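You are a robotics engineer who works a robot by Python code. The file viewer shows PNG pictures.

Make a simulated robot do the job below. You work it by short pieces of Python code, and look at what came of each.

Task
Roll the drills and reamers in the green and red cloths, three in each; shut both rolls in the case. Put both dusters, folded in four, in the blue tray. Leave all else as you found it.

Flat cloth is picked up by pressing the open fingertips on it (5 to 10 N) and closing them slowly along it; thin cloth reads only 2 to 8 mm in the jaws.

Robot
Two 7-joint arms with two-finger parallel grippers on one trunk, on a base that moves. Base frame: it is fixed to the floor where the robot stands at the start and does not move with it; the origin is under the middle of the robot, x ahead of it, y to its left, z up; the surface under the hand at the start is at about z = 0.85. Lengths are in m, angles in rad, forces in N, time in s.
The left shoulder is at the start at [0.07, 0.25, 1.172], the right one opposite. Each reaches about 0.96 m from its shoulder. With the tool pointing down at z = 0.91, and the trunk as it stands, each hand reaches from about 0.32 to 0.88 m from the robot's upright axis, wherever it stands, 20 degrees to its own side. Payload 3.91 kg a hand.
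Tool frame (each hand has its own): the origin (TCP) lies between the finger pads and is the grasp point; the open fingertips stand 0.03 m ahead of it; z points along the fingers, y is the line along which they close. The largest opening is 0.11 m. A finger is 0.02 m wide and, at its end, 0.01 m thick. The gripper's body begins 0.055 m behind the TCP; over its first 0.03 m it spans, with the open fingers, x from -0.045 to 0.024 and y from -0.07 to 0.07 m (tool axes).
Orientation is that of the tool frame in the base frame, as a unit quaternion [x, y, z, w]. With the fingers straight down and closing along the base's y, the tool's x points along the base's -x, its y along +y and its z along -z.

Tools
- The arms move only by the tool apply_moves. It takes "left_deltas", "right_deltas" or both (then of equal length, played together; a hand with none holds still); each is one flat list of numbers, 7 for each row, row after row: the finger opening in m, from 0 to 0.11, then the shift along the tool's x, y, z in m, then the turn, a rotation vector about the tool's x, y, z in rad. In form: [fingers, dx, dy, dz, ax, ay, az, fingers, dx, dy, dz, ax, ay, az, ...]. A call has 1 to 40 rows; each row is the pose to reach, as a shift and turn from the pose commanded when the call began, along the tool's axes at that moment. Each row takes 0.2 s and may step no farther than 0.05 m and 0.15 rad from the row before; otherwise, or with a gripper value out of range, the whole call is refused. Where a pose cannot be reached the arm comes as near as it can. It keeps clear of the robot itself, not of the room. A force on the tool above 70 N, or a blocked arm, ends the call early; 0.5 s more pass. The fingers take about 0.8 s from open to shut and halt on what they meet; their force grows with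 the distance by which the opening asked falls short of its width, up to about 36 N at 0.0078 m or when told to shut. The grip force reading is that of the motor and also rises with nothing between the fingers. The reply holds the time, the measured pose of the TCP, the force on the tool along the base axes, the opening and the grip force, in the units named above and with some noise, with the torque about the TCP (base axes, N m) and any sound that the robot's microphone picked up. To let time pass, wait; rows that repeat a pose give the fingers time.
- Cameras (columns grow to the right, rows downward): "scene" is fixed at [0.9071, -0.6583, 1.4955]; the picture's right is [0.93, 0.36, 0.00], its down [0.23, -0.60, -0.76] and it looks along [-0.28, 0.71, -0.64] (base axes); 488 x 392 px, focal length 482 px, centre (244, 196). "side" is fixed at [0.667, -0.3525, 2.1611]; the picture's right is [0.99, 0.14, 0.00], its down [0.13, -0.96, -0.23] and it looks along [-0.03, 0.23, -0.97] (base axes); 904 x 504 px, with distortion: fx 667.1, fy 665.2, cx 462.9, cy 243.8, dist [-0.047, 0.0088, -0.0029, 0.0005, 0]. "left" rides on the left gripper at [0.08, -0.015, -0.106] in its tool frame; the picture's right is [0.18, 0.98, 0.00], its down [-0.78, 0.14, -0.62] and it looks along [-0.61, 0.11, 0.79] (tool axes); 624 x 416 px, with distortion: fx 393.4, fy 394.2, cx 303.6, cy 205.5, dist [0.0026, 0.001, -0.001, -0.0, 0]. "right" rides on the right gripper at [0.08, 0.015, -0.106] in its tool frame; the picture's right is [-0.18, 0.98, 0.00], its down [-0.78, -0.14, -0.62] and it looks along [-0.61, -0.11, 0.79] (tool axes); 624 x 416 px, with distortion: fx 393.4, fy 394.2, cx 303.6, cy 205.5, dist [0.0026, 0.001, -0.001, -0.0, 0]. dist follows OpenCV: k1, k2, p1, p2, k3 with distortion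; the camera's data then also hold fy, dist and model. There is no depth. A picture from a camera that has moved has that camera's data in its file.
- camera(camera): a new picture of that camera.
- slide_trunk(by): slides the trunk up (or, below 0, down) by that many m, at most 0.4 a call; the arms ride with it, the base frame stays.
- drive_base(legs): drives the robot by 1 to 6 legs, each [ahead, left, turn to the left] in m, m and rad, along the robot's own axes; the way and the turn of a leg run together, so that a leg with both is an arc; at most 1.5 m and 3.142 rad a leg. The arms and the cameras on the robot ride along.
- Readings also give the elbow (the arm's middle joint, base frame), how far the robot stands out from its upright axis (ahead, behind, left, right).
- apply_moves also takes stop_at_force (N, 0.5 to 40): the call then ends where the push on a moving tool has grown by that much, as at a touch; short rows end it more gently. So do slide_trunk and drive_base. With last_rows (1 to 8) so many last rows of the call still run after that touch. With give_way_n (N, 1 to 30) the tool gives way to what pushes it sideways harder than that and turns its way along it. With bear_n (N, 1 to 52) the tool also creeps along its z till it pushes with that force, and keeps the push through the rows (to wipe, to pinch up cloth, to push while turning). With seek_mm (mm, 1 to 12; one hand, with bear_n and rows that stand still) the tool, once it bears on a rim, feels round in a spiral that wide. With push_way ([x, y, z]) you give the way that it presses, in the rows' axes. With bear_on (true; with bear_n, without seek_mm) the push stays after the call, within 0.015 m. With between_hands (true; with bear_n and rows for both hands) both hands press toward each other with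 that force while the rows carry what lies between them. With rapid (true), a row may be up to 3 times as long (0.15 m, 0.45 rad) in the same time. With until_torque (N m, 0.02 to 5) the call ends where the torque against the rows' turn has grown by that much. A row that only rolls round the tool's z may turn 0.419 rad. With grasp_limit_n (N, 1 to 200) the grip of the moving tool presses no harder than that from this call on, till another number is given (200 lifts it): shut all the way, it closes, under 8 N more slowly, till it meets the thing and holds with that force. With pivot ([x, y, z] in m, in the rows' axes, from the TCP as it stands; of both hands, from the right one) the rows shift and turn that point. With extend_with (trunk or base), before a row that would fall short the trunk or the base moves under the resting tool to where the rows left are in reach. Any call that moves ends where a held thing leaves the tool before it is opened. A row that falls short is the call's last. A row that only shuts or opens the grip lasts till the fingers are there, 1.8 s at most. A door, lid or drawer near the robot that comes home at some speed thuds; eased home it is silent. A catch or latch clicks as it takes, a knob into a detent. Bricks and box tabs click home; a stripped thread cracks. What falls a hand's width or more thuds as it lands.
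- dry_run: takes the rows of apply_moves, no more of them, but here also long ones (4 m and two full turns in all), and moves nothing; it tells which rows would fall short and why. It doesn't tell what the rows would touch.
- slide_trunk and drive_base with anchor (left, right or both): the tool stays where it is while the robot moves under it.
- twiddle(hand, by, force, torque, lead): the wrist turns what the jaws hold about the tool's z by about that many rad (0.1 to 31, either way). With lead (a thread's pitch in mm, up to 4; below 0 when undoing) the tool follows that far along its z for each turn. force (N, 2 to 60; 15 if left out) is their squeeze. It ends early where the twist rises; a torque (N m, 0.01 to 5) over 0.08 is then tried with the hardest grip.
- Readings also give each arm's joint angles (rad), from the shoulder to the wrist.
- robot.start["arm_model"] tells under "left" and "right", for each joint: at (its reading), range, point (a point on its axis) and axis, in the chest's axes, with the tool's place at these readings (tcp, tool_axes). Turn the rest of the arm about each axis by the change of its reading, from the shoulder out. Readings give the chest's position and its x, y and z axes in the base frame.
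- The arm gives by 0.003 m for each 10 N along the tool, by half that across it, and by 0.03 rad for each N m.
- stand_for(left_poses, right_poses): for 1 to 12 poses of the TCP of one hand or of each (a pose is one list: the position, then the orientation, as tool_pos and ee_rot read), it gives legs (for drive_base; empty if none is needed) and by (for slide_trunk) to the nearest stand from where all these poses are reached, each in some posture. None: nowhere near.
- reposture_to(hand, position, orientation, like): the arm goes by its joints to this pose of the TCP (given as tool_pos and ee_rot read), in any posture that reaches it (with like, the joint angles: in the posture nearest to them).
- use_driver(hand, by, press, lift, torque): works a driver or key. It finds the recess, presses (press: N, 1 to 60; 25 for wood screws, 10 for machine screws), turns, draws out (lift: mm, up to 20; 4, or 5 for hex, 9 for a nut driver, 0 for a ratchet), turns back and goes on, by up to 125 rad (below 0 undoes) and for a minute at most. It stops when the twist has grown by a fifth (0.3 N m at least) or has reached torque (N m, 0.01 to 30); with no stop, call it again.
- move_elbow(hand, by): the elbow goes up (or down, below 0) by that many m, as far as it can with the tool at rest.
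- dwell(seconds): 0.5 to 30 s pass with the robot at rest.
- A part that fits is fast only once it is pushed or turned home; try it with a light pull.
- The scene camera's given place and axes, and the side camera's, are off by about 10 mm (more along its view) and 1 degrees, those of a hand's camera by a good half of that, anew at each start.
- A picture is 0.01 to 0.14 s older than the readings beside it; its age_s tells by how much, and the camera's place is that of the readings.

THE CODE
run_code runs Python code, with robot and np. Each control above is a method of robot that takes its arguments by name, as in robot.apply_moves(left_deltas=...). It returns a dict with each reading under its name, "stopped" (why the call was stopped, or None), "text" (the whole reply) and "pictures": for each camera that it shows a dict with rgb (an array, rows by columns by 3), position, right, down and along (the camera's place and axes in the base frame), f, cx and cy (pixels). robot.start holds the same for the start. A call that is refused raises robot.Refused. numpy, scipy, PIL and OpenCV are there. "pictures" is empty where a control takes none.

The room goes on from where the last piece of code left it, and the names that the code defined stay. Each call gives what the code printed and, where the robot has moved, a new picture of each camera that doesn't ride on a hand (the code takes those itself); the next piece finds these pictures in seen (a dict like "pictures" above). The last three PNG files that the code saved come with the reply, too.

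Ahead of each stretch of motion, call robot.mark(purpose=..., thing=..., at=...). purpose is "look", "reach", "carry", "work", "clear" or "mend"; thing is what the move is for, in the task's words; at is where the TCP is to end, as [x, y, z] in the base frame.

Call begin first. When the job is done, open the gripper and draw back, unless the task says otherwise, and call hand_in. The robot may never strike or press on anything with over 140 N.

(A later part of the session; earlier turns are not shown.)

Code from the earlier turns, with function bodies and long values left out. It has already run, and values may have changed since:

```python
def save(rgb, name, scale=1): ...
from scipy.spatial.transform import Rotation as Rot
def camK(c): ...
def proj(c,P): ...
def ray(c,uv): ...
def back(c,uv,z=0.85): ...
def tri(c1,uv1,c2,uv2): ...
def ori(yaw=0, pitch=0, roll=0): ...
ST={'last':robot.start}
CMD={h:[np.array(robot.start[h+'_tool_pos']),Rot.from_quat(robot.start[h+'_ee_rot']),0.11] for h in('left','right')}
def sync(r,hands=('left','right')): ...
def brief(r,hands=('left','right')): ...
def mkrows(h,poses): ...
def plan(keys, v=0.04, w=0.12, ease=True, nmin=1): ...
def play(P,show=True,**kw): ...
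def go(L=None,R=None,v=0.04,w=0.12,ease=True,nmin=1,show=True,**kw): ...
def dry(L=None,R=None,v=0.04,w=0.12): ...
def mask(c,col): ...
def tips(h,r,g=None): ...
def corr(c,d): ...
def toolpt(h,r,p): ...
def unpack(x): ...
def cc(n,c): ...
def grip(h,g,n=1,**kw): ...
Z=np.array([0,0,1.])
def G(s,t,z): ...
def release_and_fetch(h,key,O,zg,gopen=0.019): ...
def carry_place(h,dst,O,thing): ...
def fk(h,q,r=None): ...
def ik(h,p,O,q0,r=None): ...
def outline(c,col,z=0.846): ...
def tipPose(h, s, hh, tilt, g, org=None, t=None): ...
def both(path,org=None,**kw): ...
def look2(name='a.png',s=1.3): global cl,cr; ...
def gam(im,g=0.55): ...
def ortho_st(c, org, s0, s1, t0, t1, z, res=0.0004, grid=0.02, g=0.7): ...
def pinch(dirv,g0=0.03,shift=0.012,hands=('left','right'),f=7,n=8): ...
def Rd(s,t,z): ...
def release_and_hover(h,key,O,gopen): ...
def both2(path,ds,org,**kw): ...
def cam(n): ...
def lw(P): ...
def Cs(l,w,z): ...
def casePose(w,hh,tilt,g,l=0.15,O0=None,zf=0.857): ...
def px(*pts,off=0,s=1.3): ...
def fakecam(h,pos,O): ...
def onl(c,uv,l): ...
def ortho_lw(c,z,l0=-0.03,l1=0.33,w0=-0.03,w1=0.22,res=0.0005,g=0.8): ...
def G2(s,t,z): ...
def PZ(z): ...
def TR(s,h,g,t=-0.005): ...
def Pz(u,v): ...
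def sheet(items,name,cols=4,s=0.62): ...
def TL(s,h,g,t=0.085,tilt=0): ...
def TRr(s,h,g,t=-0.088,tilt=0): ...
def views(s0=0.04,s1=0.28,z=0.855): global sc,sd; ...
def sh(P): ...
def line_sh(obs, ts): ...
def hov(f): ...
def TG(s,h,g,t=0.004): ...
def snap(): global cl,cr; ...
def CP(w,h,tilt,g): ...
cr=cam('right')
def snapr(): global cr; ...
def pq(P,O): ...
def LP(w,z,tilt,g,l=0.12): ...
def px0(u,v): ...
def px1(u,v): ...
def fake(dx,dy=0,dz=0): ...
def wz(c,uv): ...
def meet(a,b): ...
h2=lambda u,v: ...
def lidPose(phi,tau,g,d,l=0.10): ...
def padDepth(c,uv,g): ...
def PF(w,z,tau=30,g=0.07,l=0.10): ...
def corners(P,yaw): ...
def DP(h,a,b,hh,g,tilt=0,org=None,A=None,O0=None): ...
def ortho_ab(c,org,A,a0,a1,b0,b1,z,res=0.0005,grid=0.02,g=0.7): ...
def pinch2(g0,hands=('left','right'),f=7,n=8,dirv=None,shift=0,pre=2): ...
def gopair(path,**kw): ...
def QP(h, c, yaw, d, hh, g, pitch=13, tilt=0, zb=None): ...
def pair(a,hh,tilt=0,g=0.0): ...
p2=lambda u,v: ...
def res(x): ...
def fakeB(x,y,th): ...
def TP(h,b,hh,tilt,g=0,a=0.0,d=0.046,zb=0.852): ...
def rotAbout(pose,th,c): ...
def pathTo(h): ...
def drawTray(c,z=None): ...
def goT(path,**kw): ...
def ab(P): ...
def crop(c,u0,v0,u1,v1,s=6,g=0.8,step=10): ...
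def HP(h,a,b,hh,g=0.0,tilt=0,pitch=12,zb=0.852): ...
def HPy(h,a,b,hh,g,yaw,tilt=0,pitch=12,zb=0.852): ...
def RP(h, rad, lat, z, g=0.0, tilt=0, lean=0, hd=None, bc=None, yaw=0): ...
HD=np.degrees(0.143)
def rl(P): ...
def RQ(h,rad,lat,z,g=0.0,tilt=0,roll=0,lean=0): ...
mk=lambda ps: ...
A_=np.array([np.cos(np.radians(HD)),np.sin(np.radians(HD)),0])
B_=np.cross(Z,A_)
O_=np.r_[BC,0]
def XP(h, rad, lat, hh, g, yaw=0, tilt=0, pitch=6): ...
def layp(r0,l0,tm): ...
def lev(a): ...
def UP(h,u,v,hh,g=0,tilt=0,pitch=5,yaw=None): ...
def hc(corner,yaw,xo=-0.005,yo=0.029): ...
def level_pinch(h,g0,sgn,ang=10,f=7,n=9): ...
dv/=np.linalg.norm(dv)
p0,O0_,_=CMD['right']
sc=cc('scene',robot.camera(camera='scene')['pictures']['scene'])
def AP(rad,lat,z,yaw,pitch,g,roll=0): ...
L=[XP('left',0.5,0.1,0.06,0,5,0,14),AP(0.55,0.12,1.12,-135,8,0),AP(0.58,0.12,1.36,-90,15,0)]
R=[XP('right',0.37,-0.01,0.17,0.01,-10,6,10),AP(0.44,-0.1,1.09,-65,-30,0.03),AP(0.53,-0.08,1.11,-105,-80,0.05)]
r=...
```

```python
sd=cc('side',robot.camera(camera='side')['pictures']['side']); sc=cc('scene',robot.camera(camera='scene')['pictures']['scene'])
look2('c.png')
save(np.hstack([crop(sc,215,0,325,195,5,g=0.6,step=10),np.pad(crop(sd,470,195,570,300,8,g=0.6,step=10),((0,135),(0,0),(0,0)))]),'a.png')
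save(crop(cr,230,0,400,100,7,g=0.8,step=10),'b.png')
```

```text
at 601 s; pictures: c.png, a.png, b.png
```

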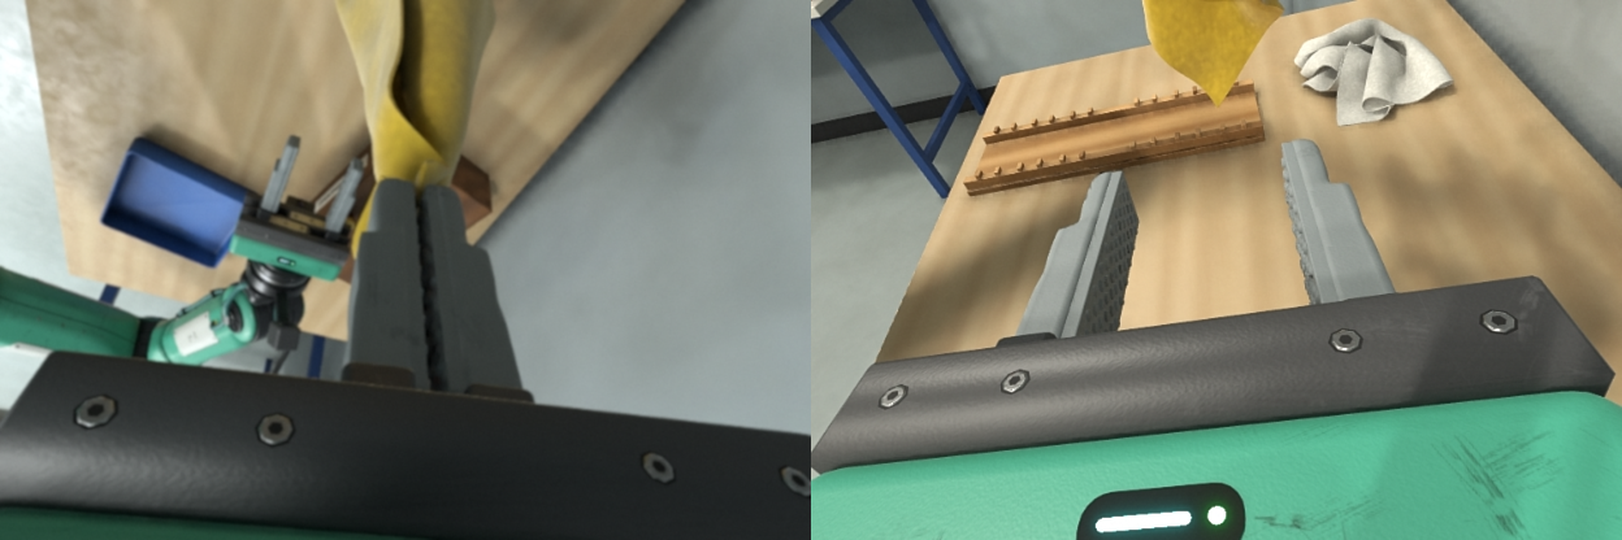

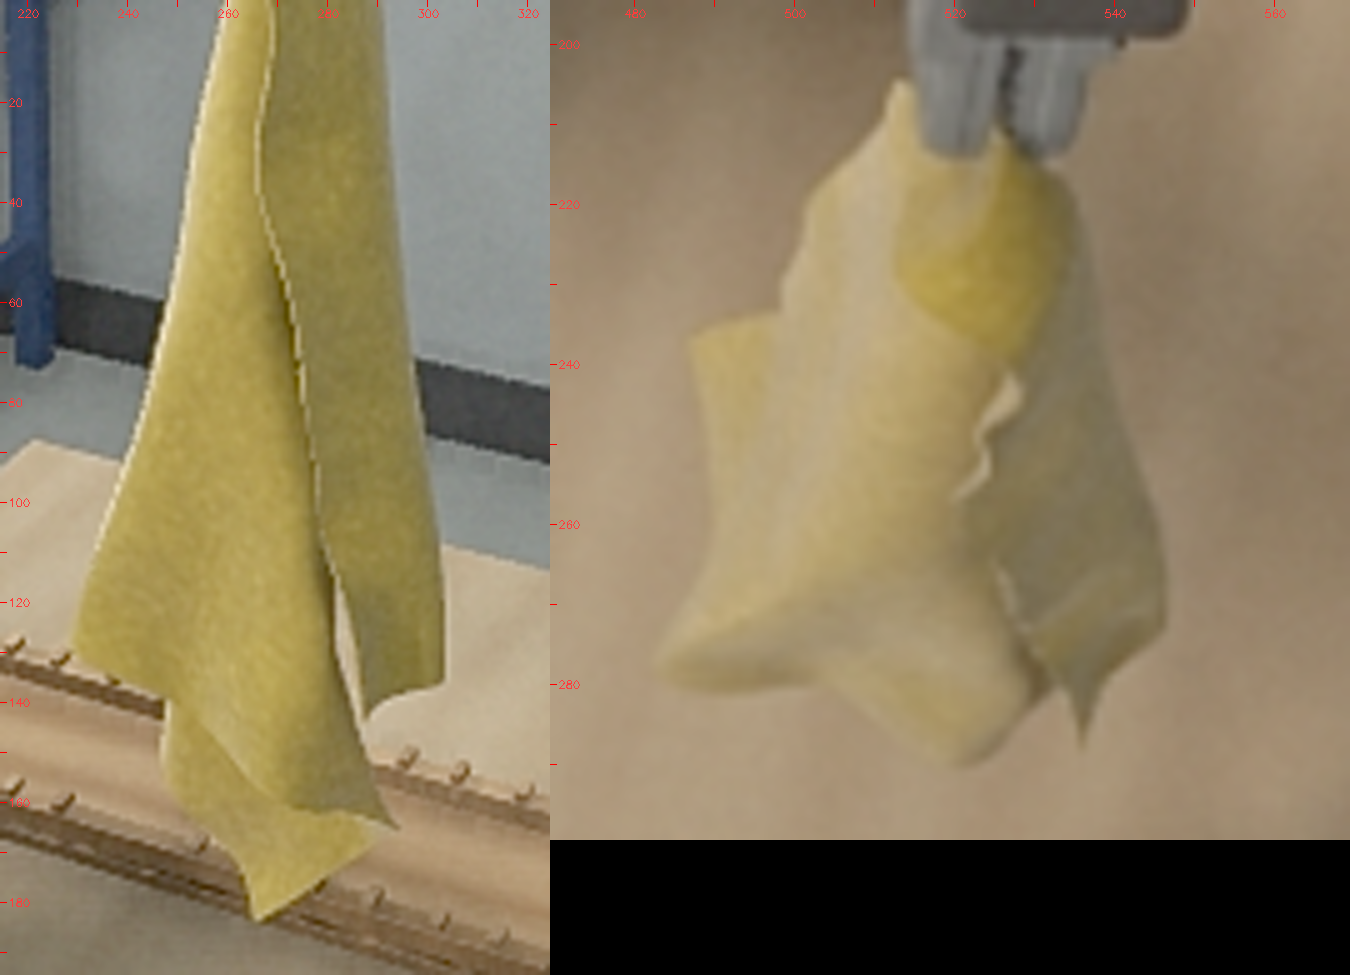

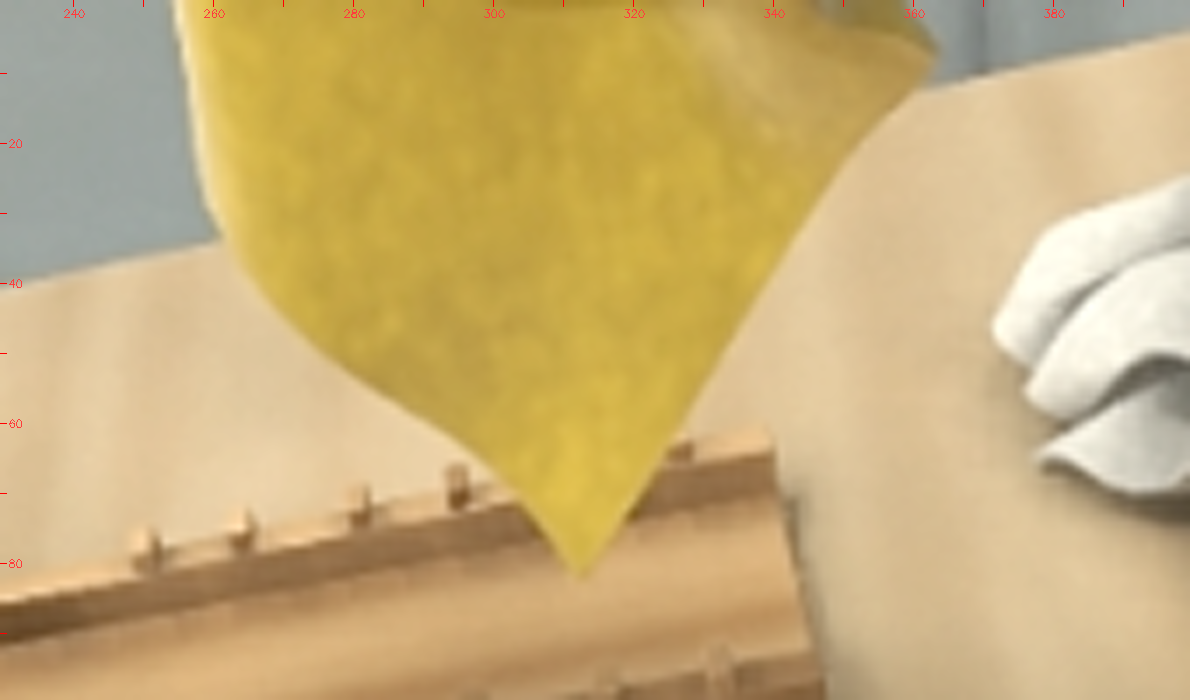

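```python
print(rl(tri(sc,[(287.5,144),(303.5,136),(293.5,165),(229,128),(266,184)],sd,[(536,288),(546.5,272),(530,281),(483.5,277),(508,262)])))
print(rl(tri(sc,[(266,184)],cr,[(312.5,82)])))
```

```text
[[6.1290e-01 5.4900e-02 1.1343e+00 4.0000e-04]
 [6.3030e-01 8.0400e-02 1.1330e+00 4.0000e-04]
 [6.1520e-01 7.6100e-02 1.0846e+00 1.2100e-02]
 [5.3080e-01 7.2500e-02 1.1353e+00 1.0000e-03]
 [5.7800e-01 1.2190e-01 1.0081e+00 4.1000e-03]]
[[0.5783 0.1059 1.0219 0.0023]]
at 601 s; pictures: none, as the robot has not moved
```

```python
hdg=62; dh=np.array([np.cos(np.radians(hdg)),np.sin(np.radians(hdg))]); tg=np.array([0.6225,0.0765])
R=[AP(*(tg-dh*0.12),1.143,hdg-180,-84,0.04),AP(*(tg-dh*0.065),1.146,hdg-180,-86,0.036)]
r=dry(R=R)
robot.mark(purpose='mend',thing='yellow duster',at=AP(*tg,1.145,hdg-180,-86,0)[0].round(3).tolist())
r=go(R=R,v=[0.03,0.02]); print(r['right_elbow'])
cr=cam('right'); sd=cc('side',robot.camera(camera='side')['pictures']['side']); sc=cc('scene',robot.camera(camera='scene')['pictures']['scene'])
save(crop(cr,160,0,480,200,4,g=0.8,step=20),'a.png')
save(np.hstack([crop(sc,205,40,325,200,5,g=0.6,step=10),crop(sd,470,220,570,320,8,g=0.6,step=10)]),'b.png')
```

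```text
4 rows: every row is in reach
t=603.1 stopped=None
 right pos=[0.7412, -0.2294, 1.1478] F=[-0.5, -1.4, 1.3] open=0.0363 gf=0.1 q=[1.15, 0.74, -1.12, 2.09, -2.22, 0.4, 0.43]
 right joints allow a turn about the tool's z of: [3.491, -4.189]
[0.5901, -0.755, 1.064]
at 603 s; pictures: scene, side, a.png, b.png
```

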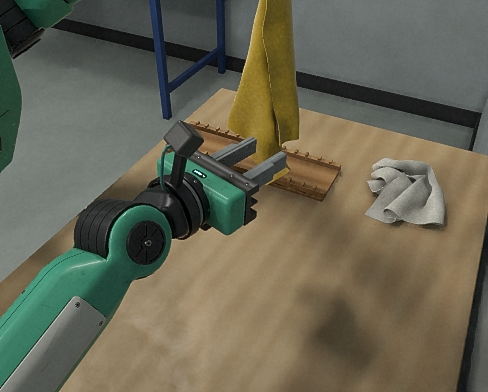

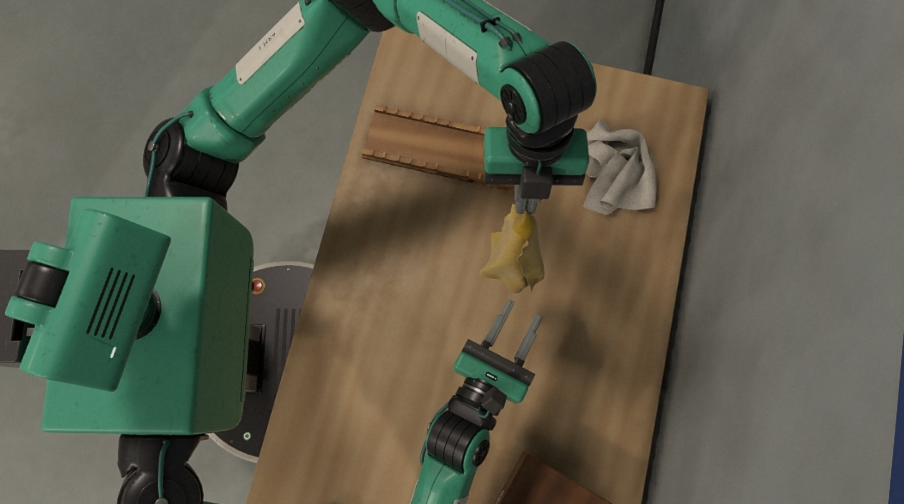

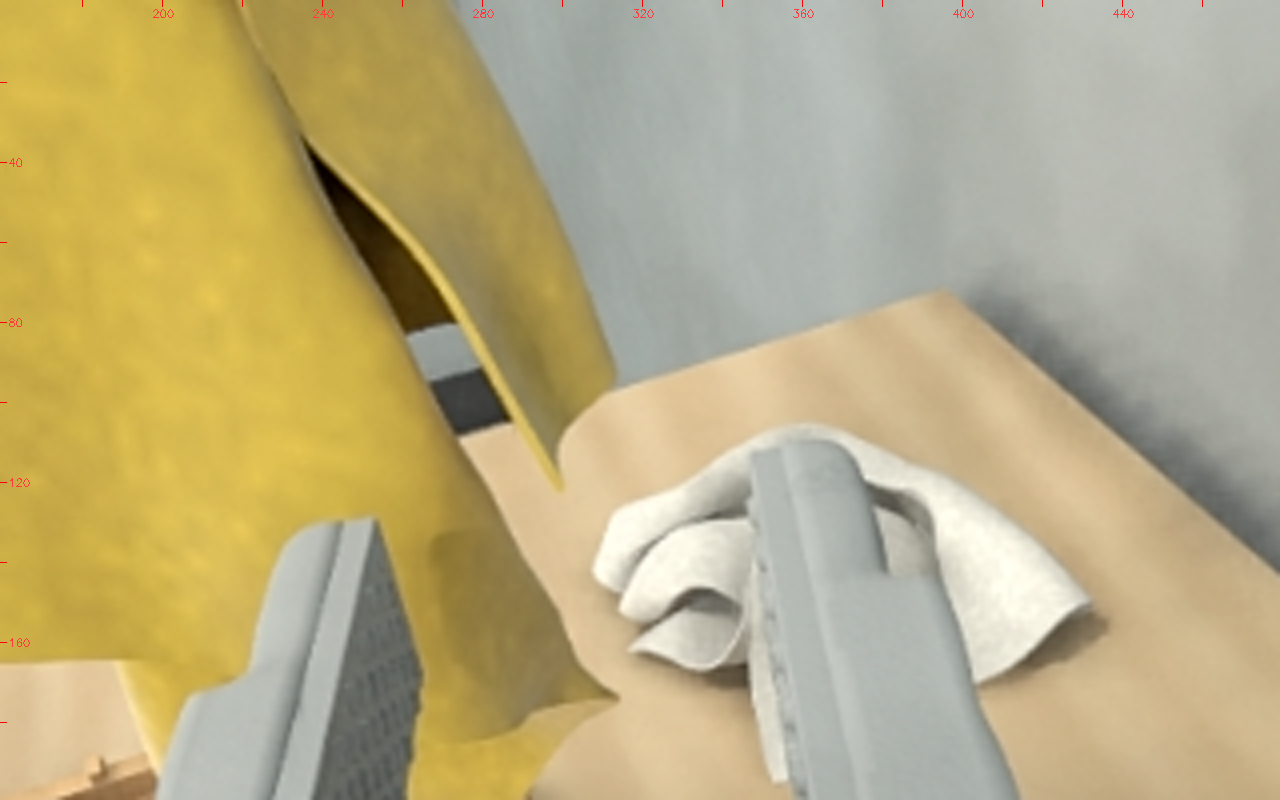

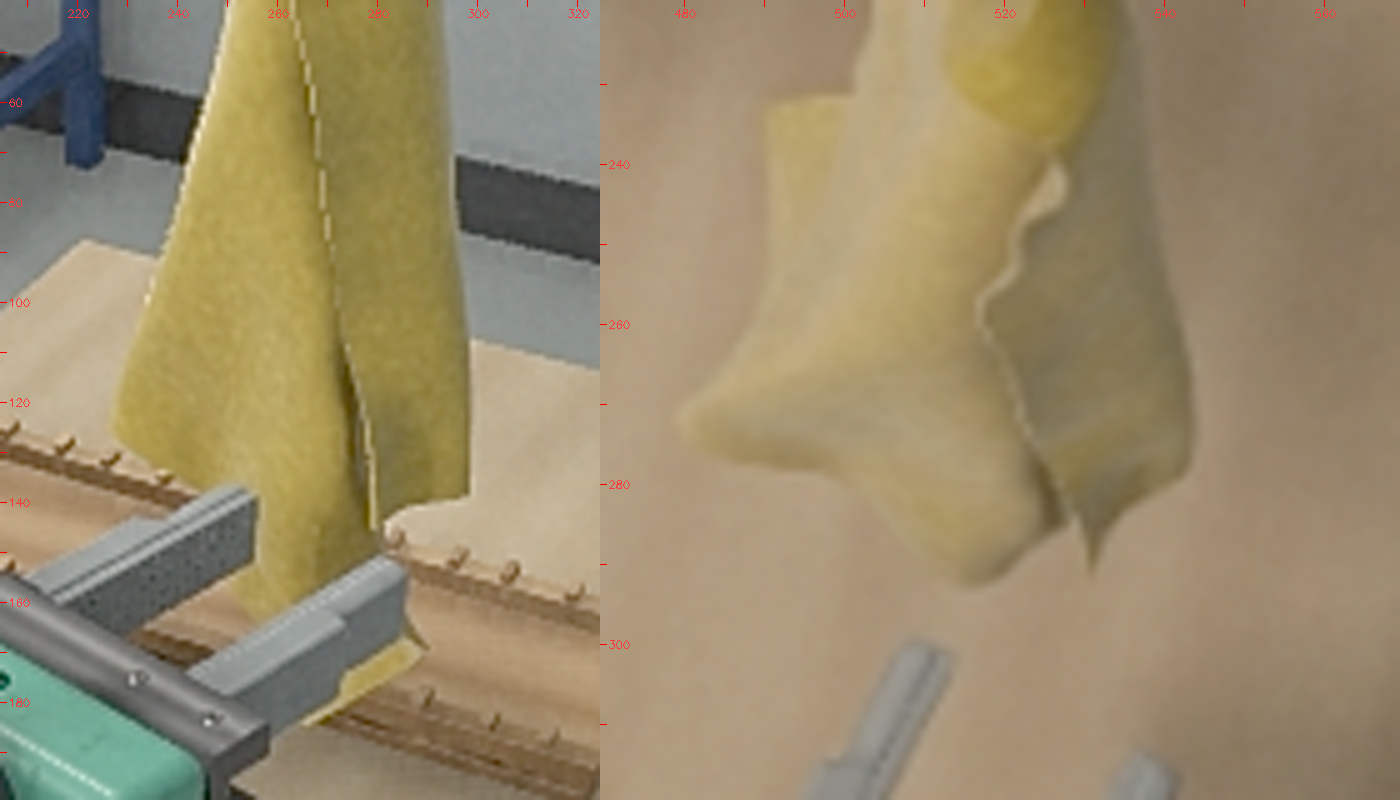

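```python
cr1=cr; import time
cr=cam('right'); sc=cc('scene',robot.camera(camera='scene')['pictures']['scene']); sd=cc('side',robot.camera(camera='side')['pictures']['side'])
cr2=cam('right')
save(np.hstack([crop(c,230,40,350,190,4,g=0.8,step=10) for c in (cr1,cr,cr2)]),'a.png')
save(np.hstack([crop(sc,245,90,325,170,8,g=0.6,step=10),crop(sd,490,250,570,330,8,g=0.6,step=10)]),'b.png')
```

```text
at 603 s; pictures: a.png, b.png
```

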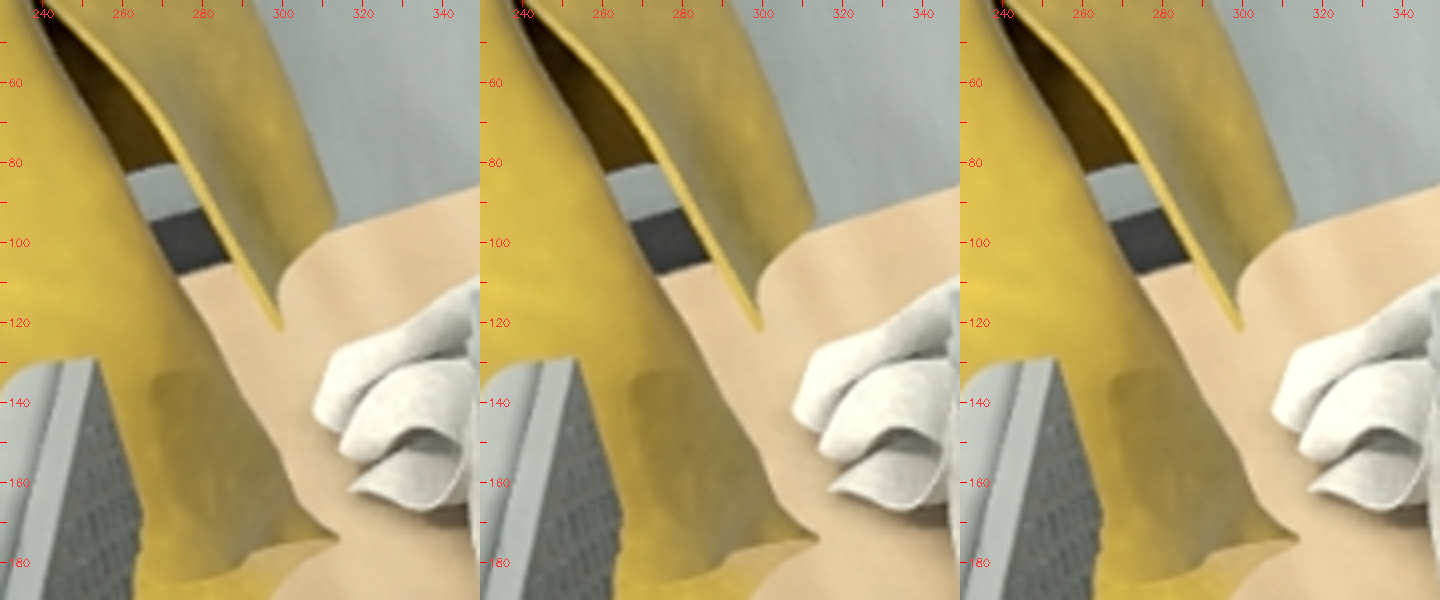

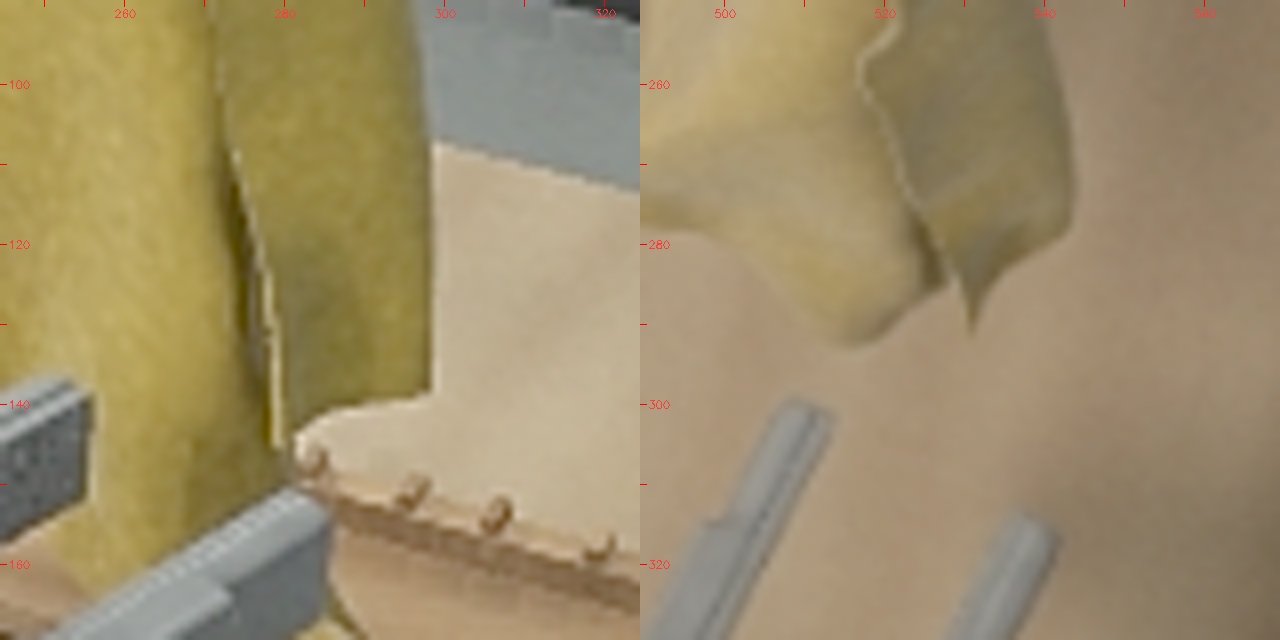

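```python
def intool(h,P):
    P=np.atleast_2d(P); r=ST['last']; O=Rot.from_quat(r[h+'_ee_rot'])
    return np.c_[O.inv().apply(P[:,:3]-np.array(r[h+'_tool_pos']))-[0,0,0.03],P[:,3:]].round(4)
P1=tri(cr,[(300,122),(313,95)],sd,[(531,291.3),(543,279)]); P2=tri(sc,[(279.5,145.5),(298.3,138.5)],sd,[(531,291.3),(543,279)])
print(intool('right',P1)); print(intool('right',P2))
# fingertips seen by the side camera, for its offset
print(intool('right',tri(cr,[(253,129),(347,113)],sd,[(512.5,300.5),(535.5,314)])))
p,v=ray(cr,[(285,95),(275,75),(262,58),(272,108),(260,83),(283,125)]); O=Rot.from_quat(ST['last']['right_ee_rot']); pt=O.inv().apply(p-np.array(ST['last']['right_tool_pos']))-[0,0,0.03]; vt=O.inv().apply(v)
for zz in (0.038,0.046): print((pt+vt*((zz-pt[2])/vt[:,2])[:,None]).round(4).tolist())
```

```text
[[-0.0057 -0.0031  0.0328  0.0001]
 [-0.004   0.0045  0.0587  0.0007]]
[[-0.0089 -0.0035  0.0332  0.0012]
 [-0.0056  0.0053  0.0596  0.0011]]
[[ 0.0088 -0.021   0.003   0.0026]
 [ 0.0106  0.0183 -0.0002  0.0012]]
[[0.0069, -0.008, 0.038], [0.0172, -0.0106, 0.038], [0.0258, -0.0146, 0.038], [0.0016, -0.0157, 0.038], [0.0148, -0.0184, 0.038], [-0.0082, -0.0123, 0.038]]
[[0.0038, -0.009, 0.046], [0.0145, -0.0117, 0.046], [0.0234, -0.0159, 0.046], [-0.0018, -0.017, 0.046], [0.0119, -0.0198, 0.046], [-0.0121, -0.0135, 0.046]]
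at 603 s; pictures: none, as the robot has not moved
```

```python
p0,O0_,_=CMD['right']; tip0=p0+O0_.apply([0,0,0.03])
def rel(x,y,z,roll,g):
    O=O0_*Rot.from_euler('z',roll,degrees=True); return (tip0+O0_.apply([x,y,z])-O.apply([0,0,0.03]),O,g)
R=[rel(0.005,0.0065,0.02,-14,0.034),rel(0.006,0.0065,0.04,-15,0.034),rel(0.006,0.009,0.057,-15,0.034)]
robot.mark(purpose='mend',thing='yellow duster',at=R[-1][0].round(3).tolist())
r=go(R=R,v=[0.012,0.008,0.008],w=0.1)
cr=cam('right'); sd=cc('side',robot.camera(camera='side')['pictures']['side']); sc=cc('scene',robot.camera(camera='scene')['pictures']['scene'])
save(crop(cr,160,40,480,240,4,g=0.8,step=20),'a.png')
save(np.hstack([crop(sc,225,60,345,200,5,g=0.6,step=10),crop(sd,470,220,570,307,8,g=0.6,step=10)[:696].repeat(1,0) if False else np.pad(crop(sd,470,220,570,307,8,g=0.6,step=10),((0,4),(0,0),(0,0)))]),'b.png')
```

```text
t=605.6 stopped=None
 right pos=[0.769, -0.1784, 1.1495] F=[-0.3, -1.6, 1.4] open=0.0334 gf=0.1 q=[1.24, 0.61, -1.22, 1.95, -2.31, 0.37, 0.26]
 right joints allow a turn about the tool's z of: [3.665, -4.014]
at 606 s; pictures: scene, side, a.png, b.png
```

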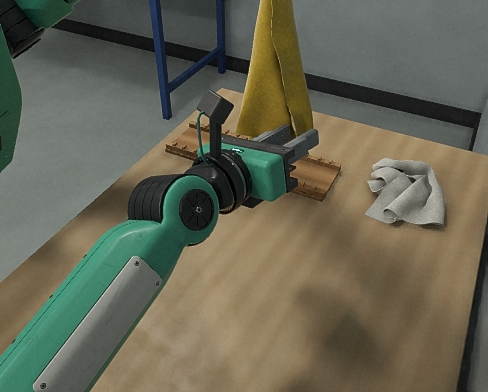

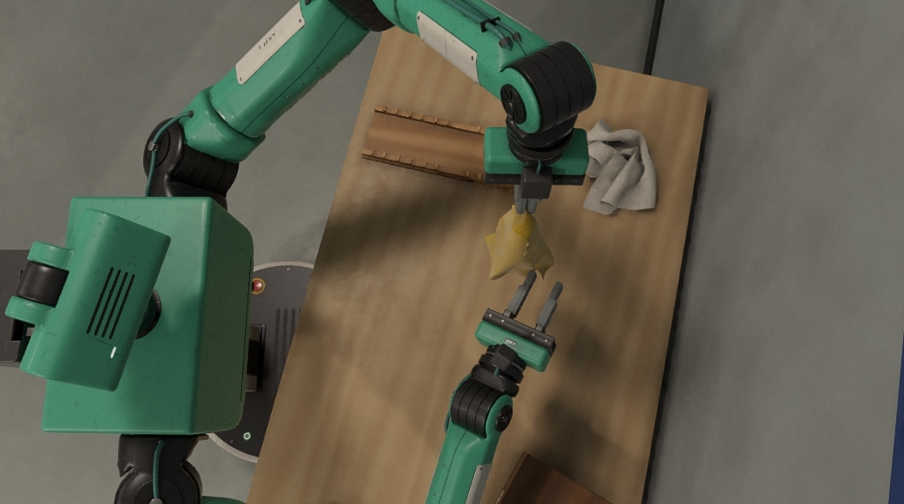

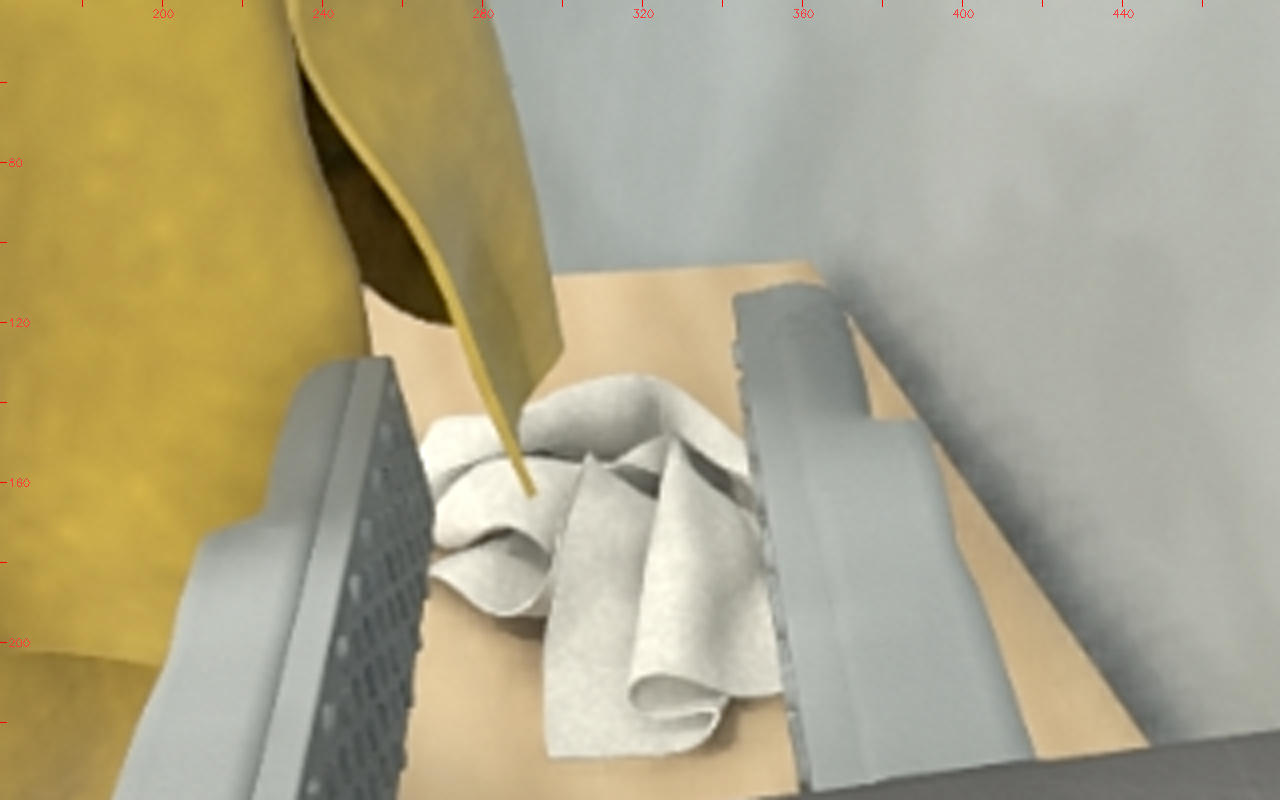

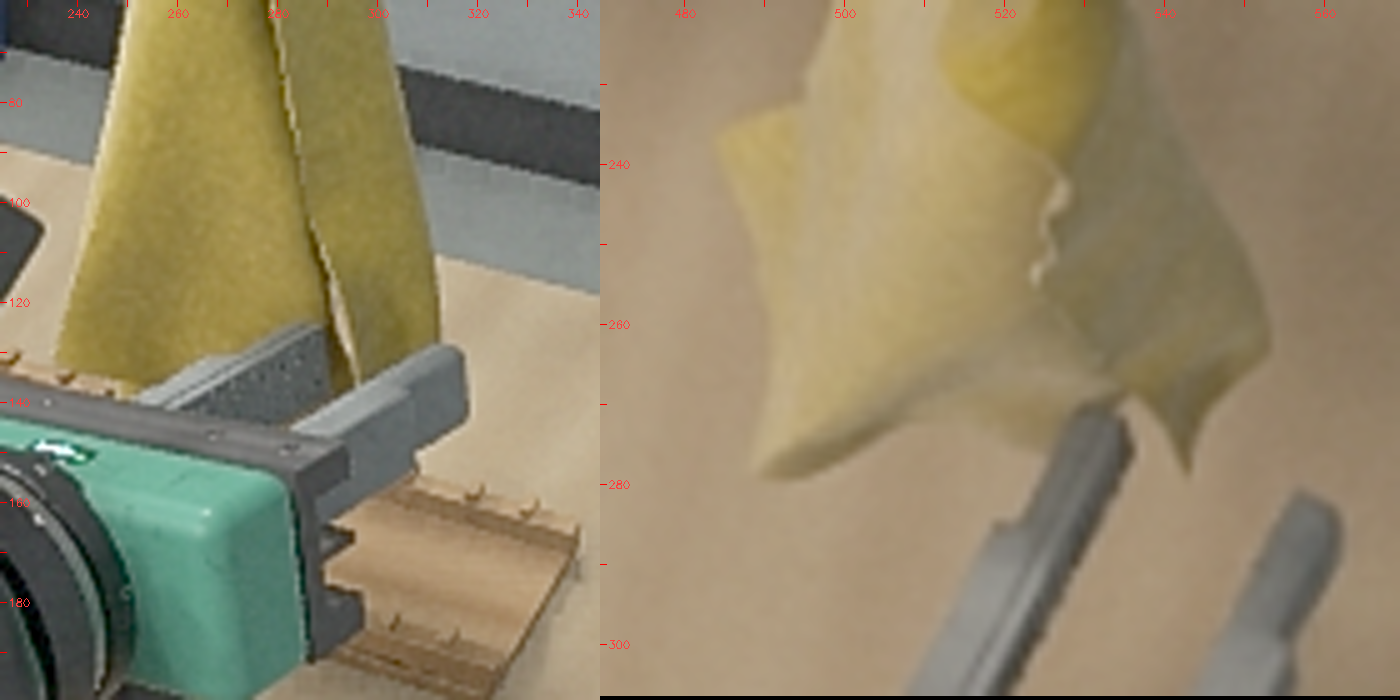

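```python
print(intool('right',tri(cr,[(292.5,163)],sd,[(542.8,279)])))
p0,O0_,_=CMD['right']; tip0=p0+O0_.apply([0,0,0.03])
R=[rel(-0.002,0.008,0.002,0,0.034),rel(-0.003,0.012,0.022,0,0.034)]
robot.mark(purpose='mend',thing='yellow duster',at=R[-1][0].round(3).tolist())
r=go(R=R,v=[0.008,0.012],w=0.1)
cr=cam('right'); sd=cc('side',robot.camera(camera='side')['pictures']['side']); sc=cc('scene',robot.camera(camera='scene')['pictures']['scene'])
save(crop(cr,160,40,480,240,4,g=0.8,step=20),'a.png')
save(crop(sd,470,210,590,307,8,g=0.6,step=10),'b.png')
```

```text
[[-0.0091 -0.007   0.0017  0.0002]]
t=607.5 stopped=None
 right pos=[0.7877, -0.1617, 1.1485] F=[-0.6, -1.2, 1.3] open=0.0334 gf=0.0 q=[1.27, 0.56, -1.24, 1.87, -2.27, 0.34, 0.22]
 right joints allow a turn about the tool's z of: [3.665, -4.014]
at 609 s; pictures: scene, side, a.png, b.png
```

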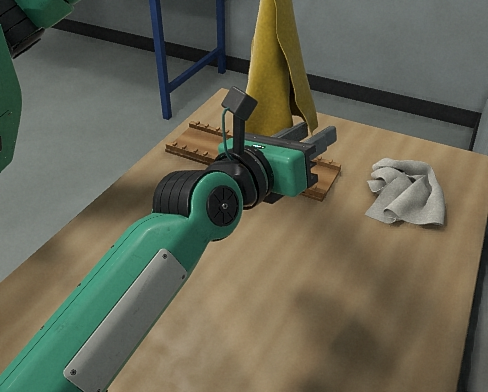

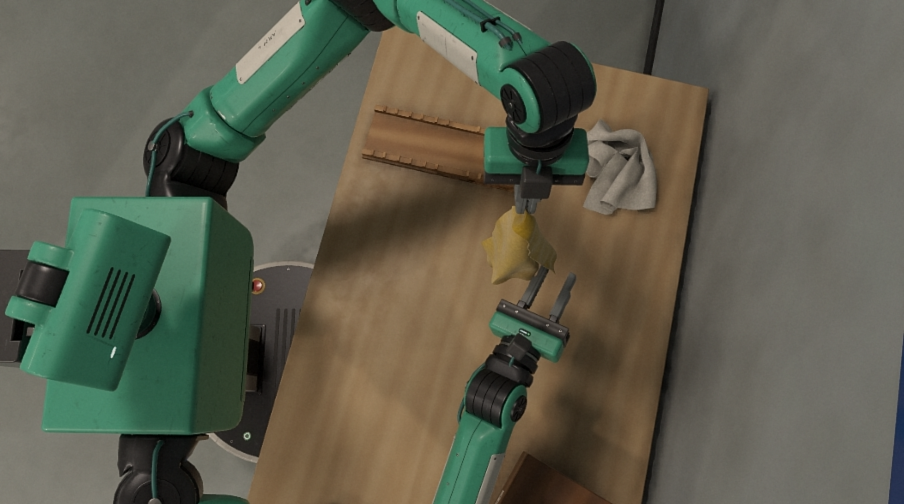

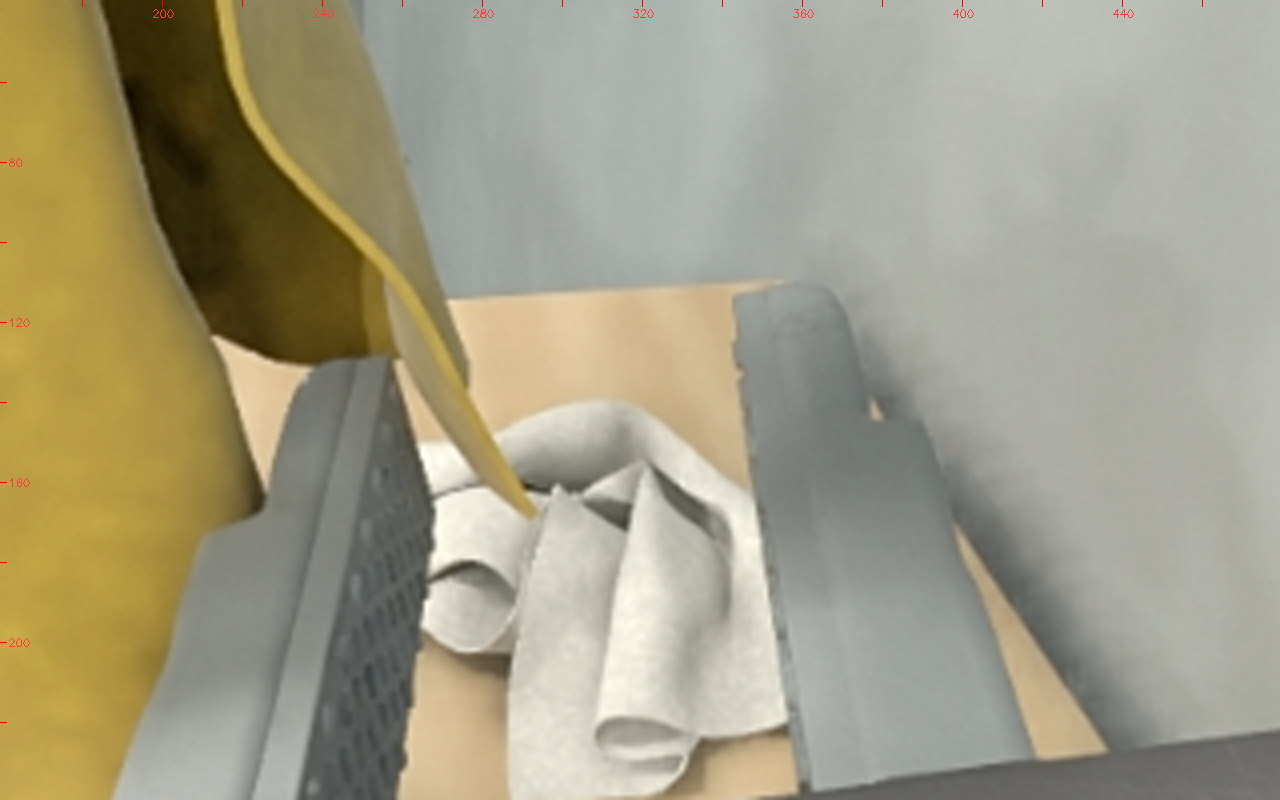

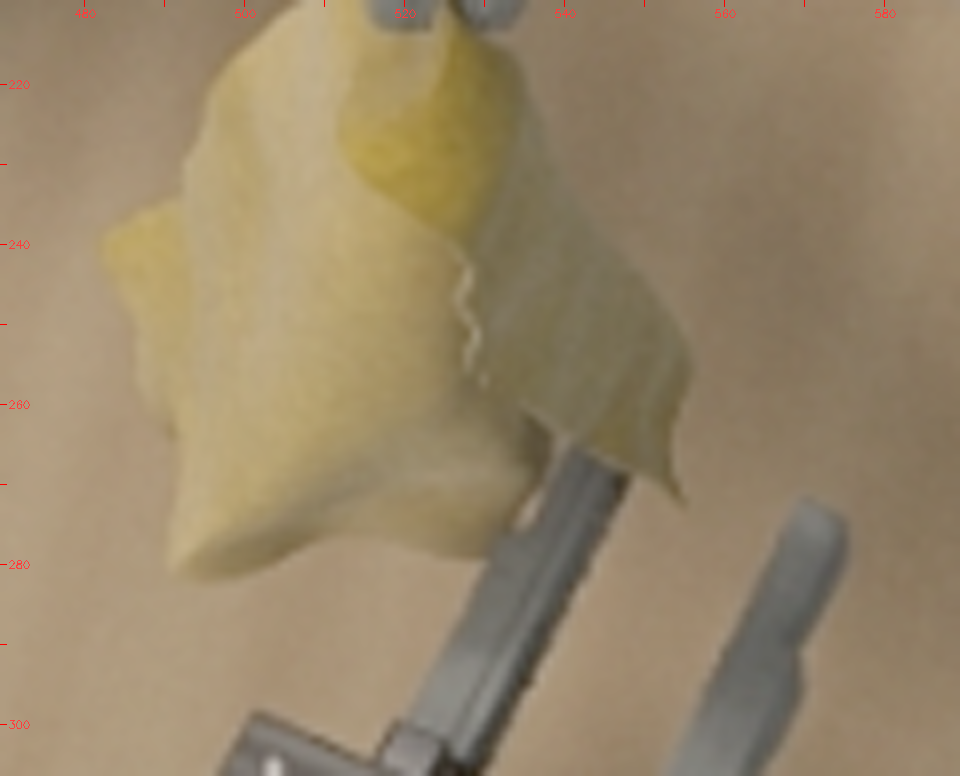

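```python
print(intool('right',tri(cr,[(293,169)],sd,[(554.7,272.5)])))
p0,O0_,_=CMD['right']; tip0=p0+O0_.apply([0,0,0.03])
R=[rel(0.0,-0.011,-0.002,-3,0.034),rel(0.001,-0.014,0.004,-5,0.034)]
robot.mark(purpose='mend',thing='yellow duster',at=R[-1][0].round(3).tolist())
r=go(R=R,v=[0.008,0.006],w=0.1)
cr=cam('right'); sd=cc('side',robot.camera(camera='side')['pictures']['side'])
save(crop(cr,160,40,480,240,4,g=0.8,step=20),'a.png')
save(crop(sd,470,210,590,307,8,g=0.6,step=10),'b.png')
```

```text
[[-0.0096 -0.0068 -0.0022  0.0005]]
t=609.9 stopped=None
 right pos=[0.7759, -0.1532, 1.1454] F=[-0.8, -1.3, 1.4] open=0.0334 gf=0.2 q=[1.24, 0.55, -1.23, 1.9, -2.35, 0.37, 0.19]
 right joints allow a turn about the tool's z of: [3.84, -3.84]
at 611 s; pictures: scene, side, a.png, b.png
```

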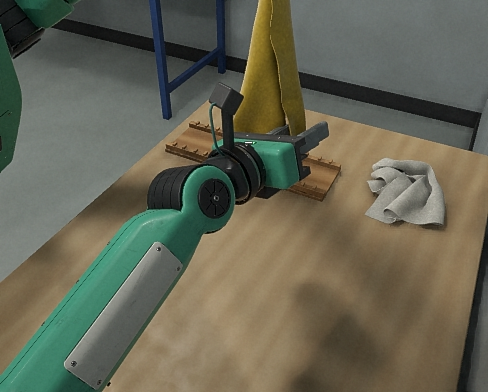

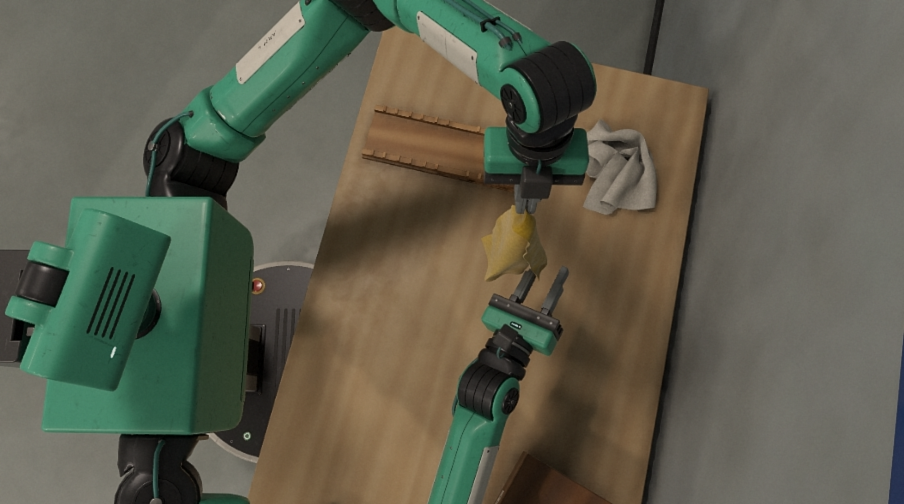

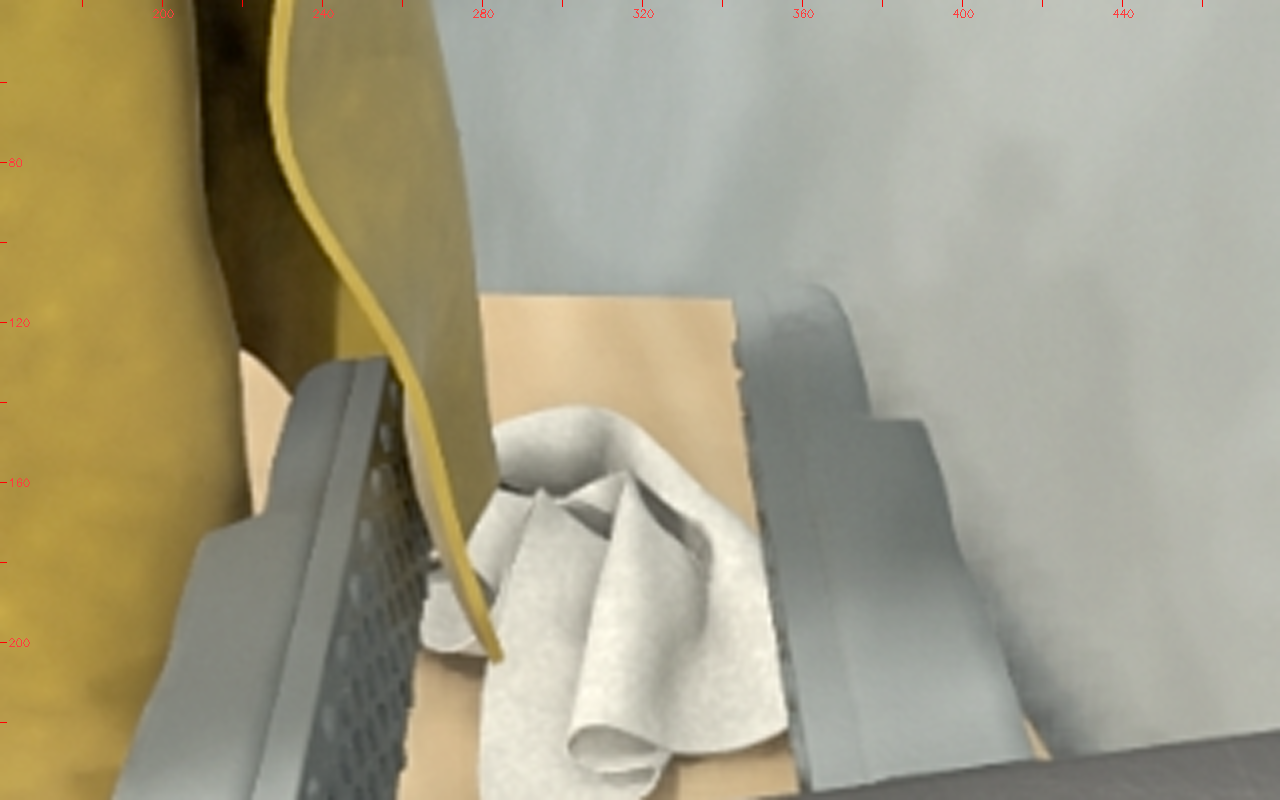

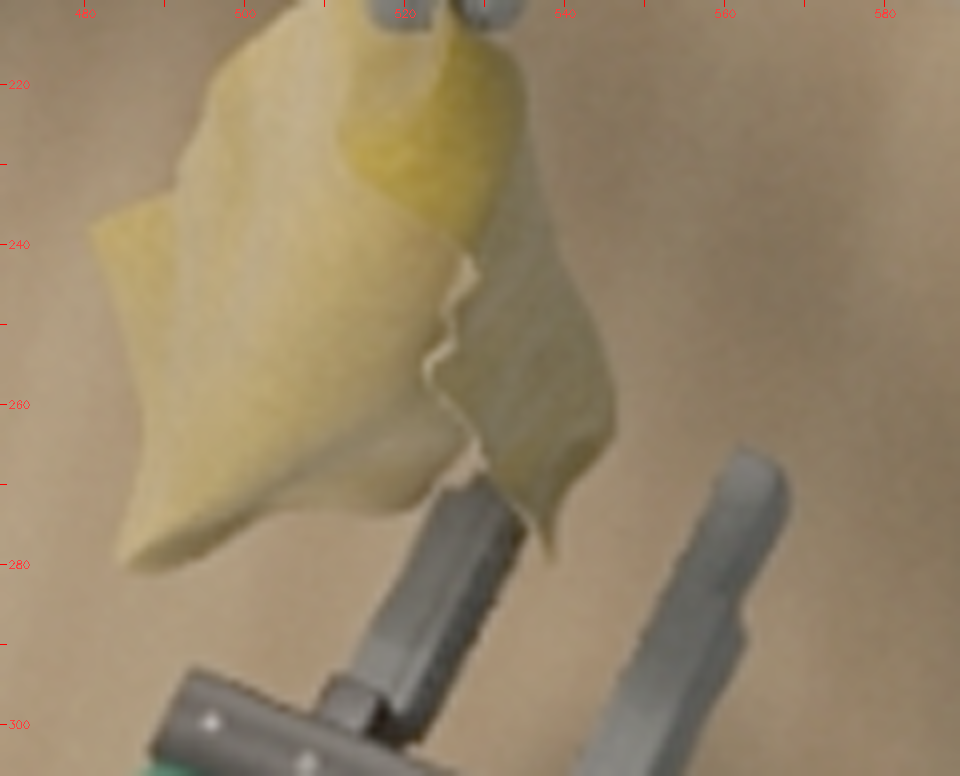

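```python
print(intool('right',tri(cr,[(284,204.5)],sd,[(538.3,279.5)])))
p0,O0_,_=CMD['right']; tip0=p0+O0_.apply([0,0,0.03])
robot.mark(purpose='mend',thing='yellow duster',at=rel(0,-0.014,0,0,0)[0].round(3).tolist())
r=play({'right':[rel(-0.001,-0.004,0.001,0,0.024),rel(-0.002,-0.009,0.002,0,0.014),rel(-0.002,-0.014,0.002,0,0),rel(-0.002,-0.014,0.002,0,0),rel(-0.002,-0.014,0.002,0,0)]})
cr=cam('right'); sd=cc('side',robot.camera(camera='side')['pictures']['side'])
save(crop(cr,160,40,480,240,4,g=0.8,step=20),'a.png')
```

```text
[[-0.008  -0.0103 -0.028   0.0024]]
t=612.0 stopped=None
 right pos=[0.7654, -0.1476, 1.1389] F=[-0.4, -1.6, 1.6] open=0.0020 gf=36.2 q=[1.2, 0.53, -1.2, 1.92, -2.4, 0.4, 0.21]
 right joints allow a turn about the tool's z of: [3.84, -3.84]
at 612 s; pictures: scene, side, a.png
```

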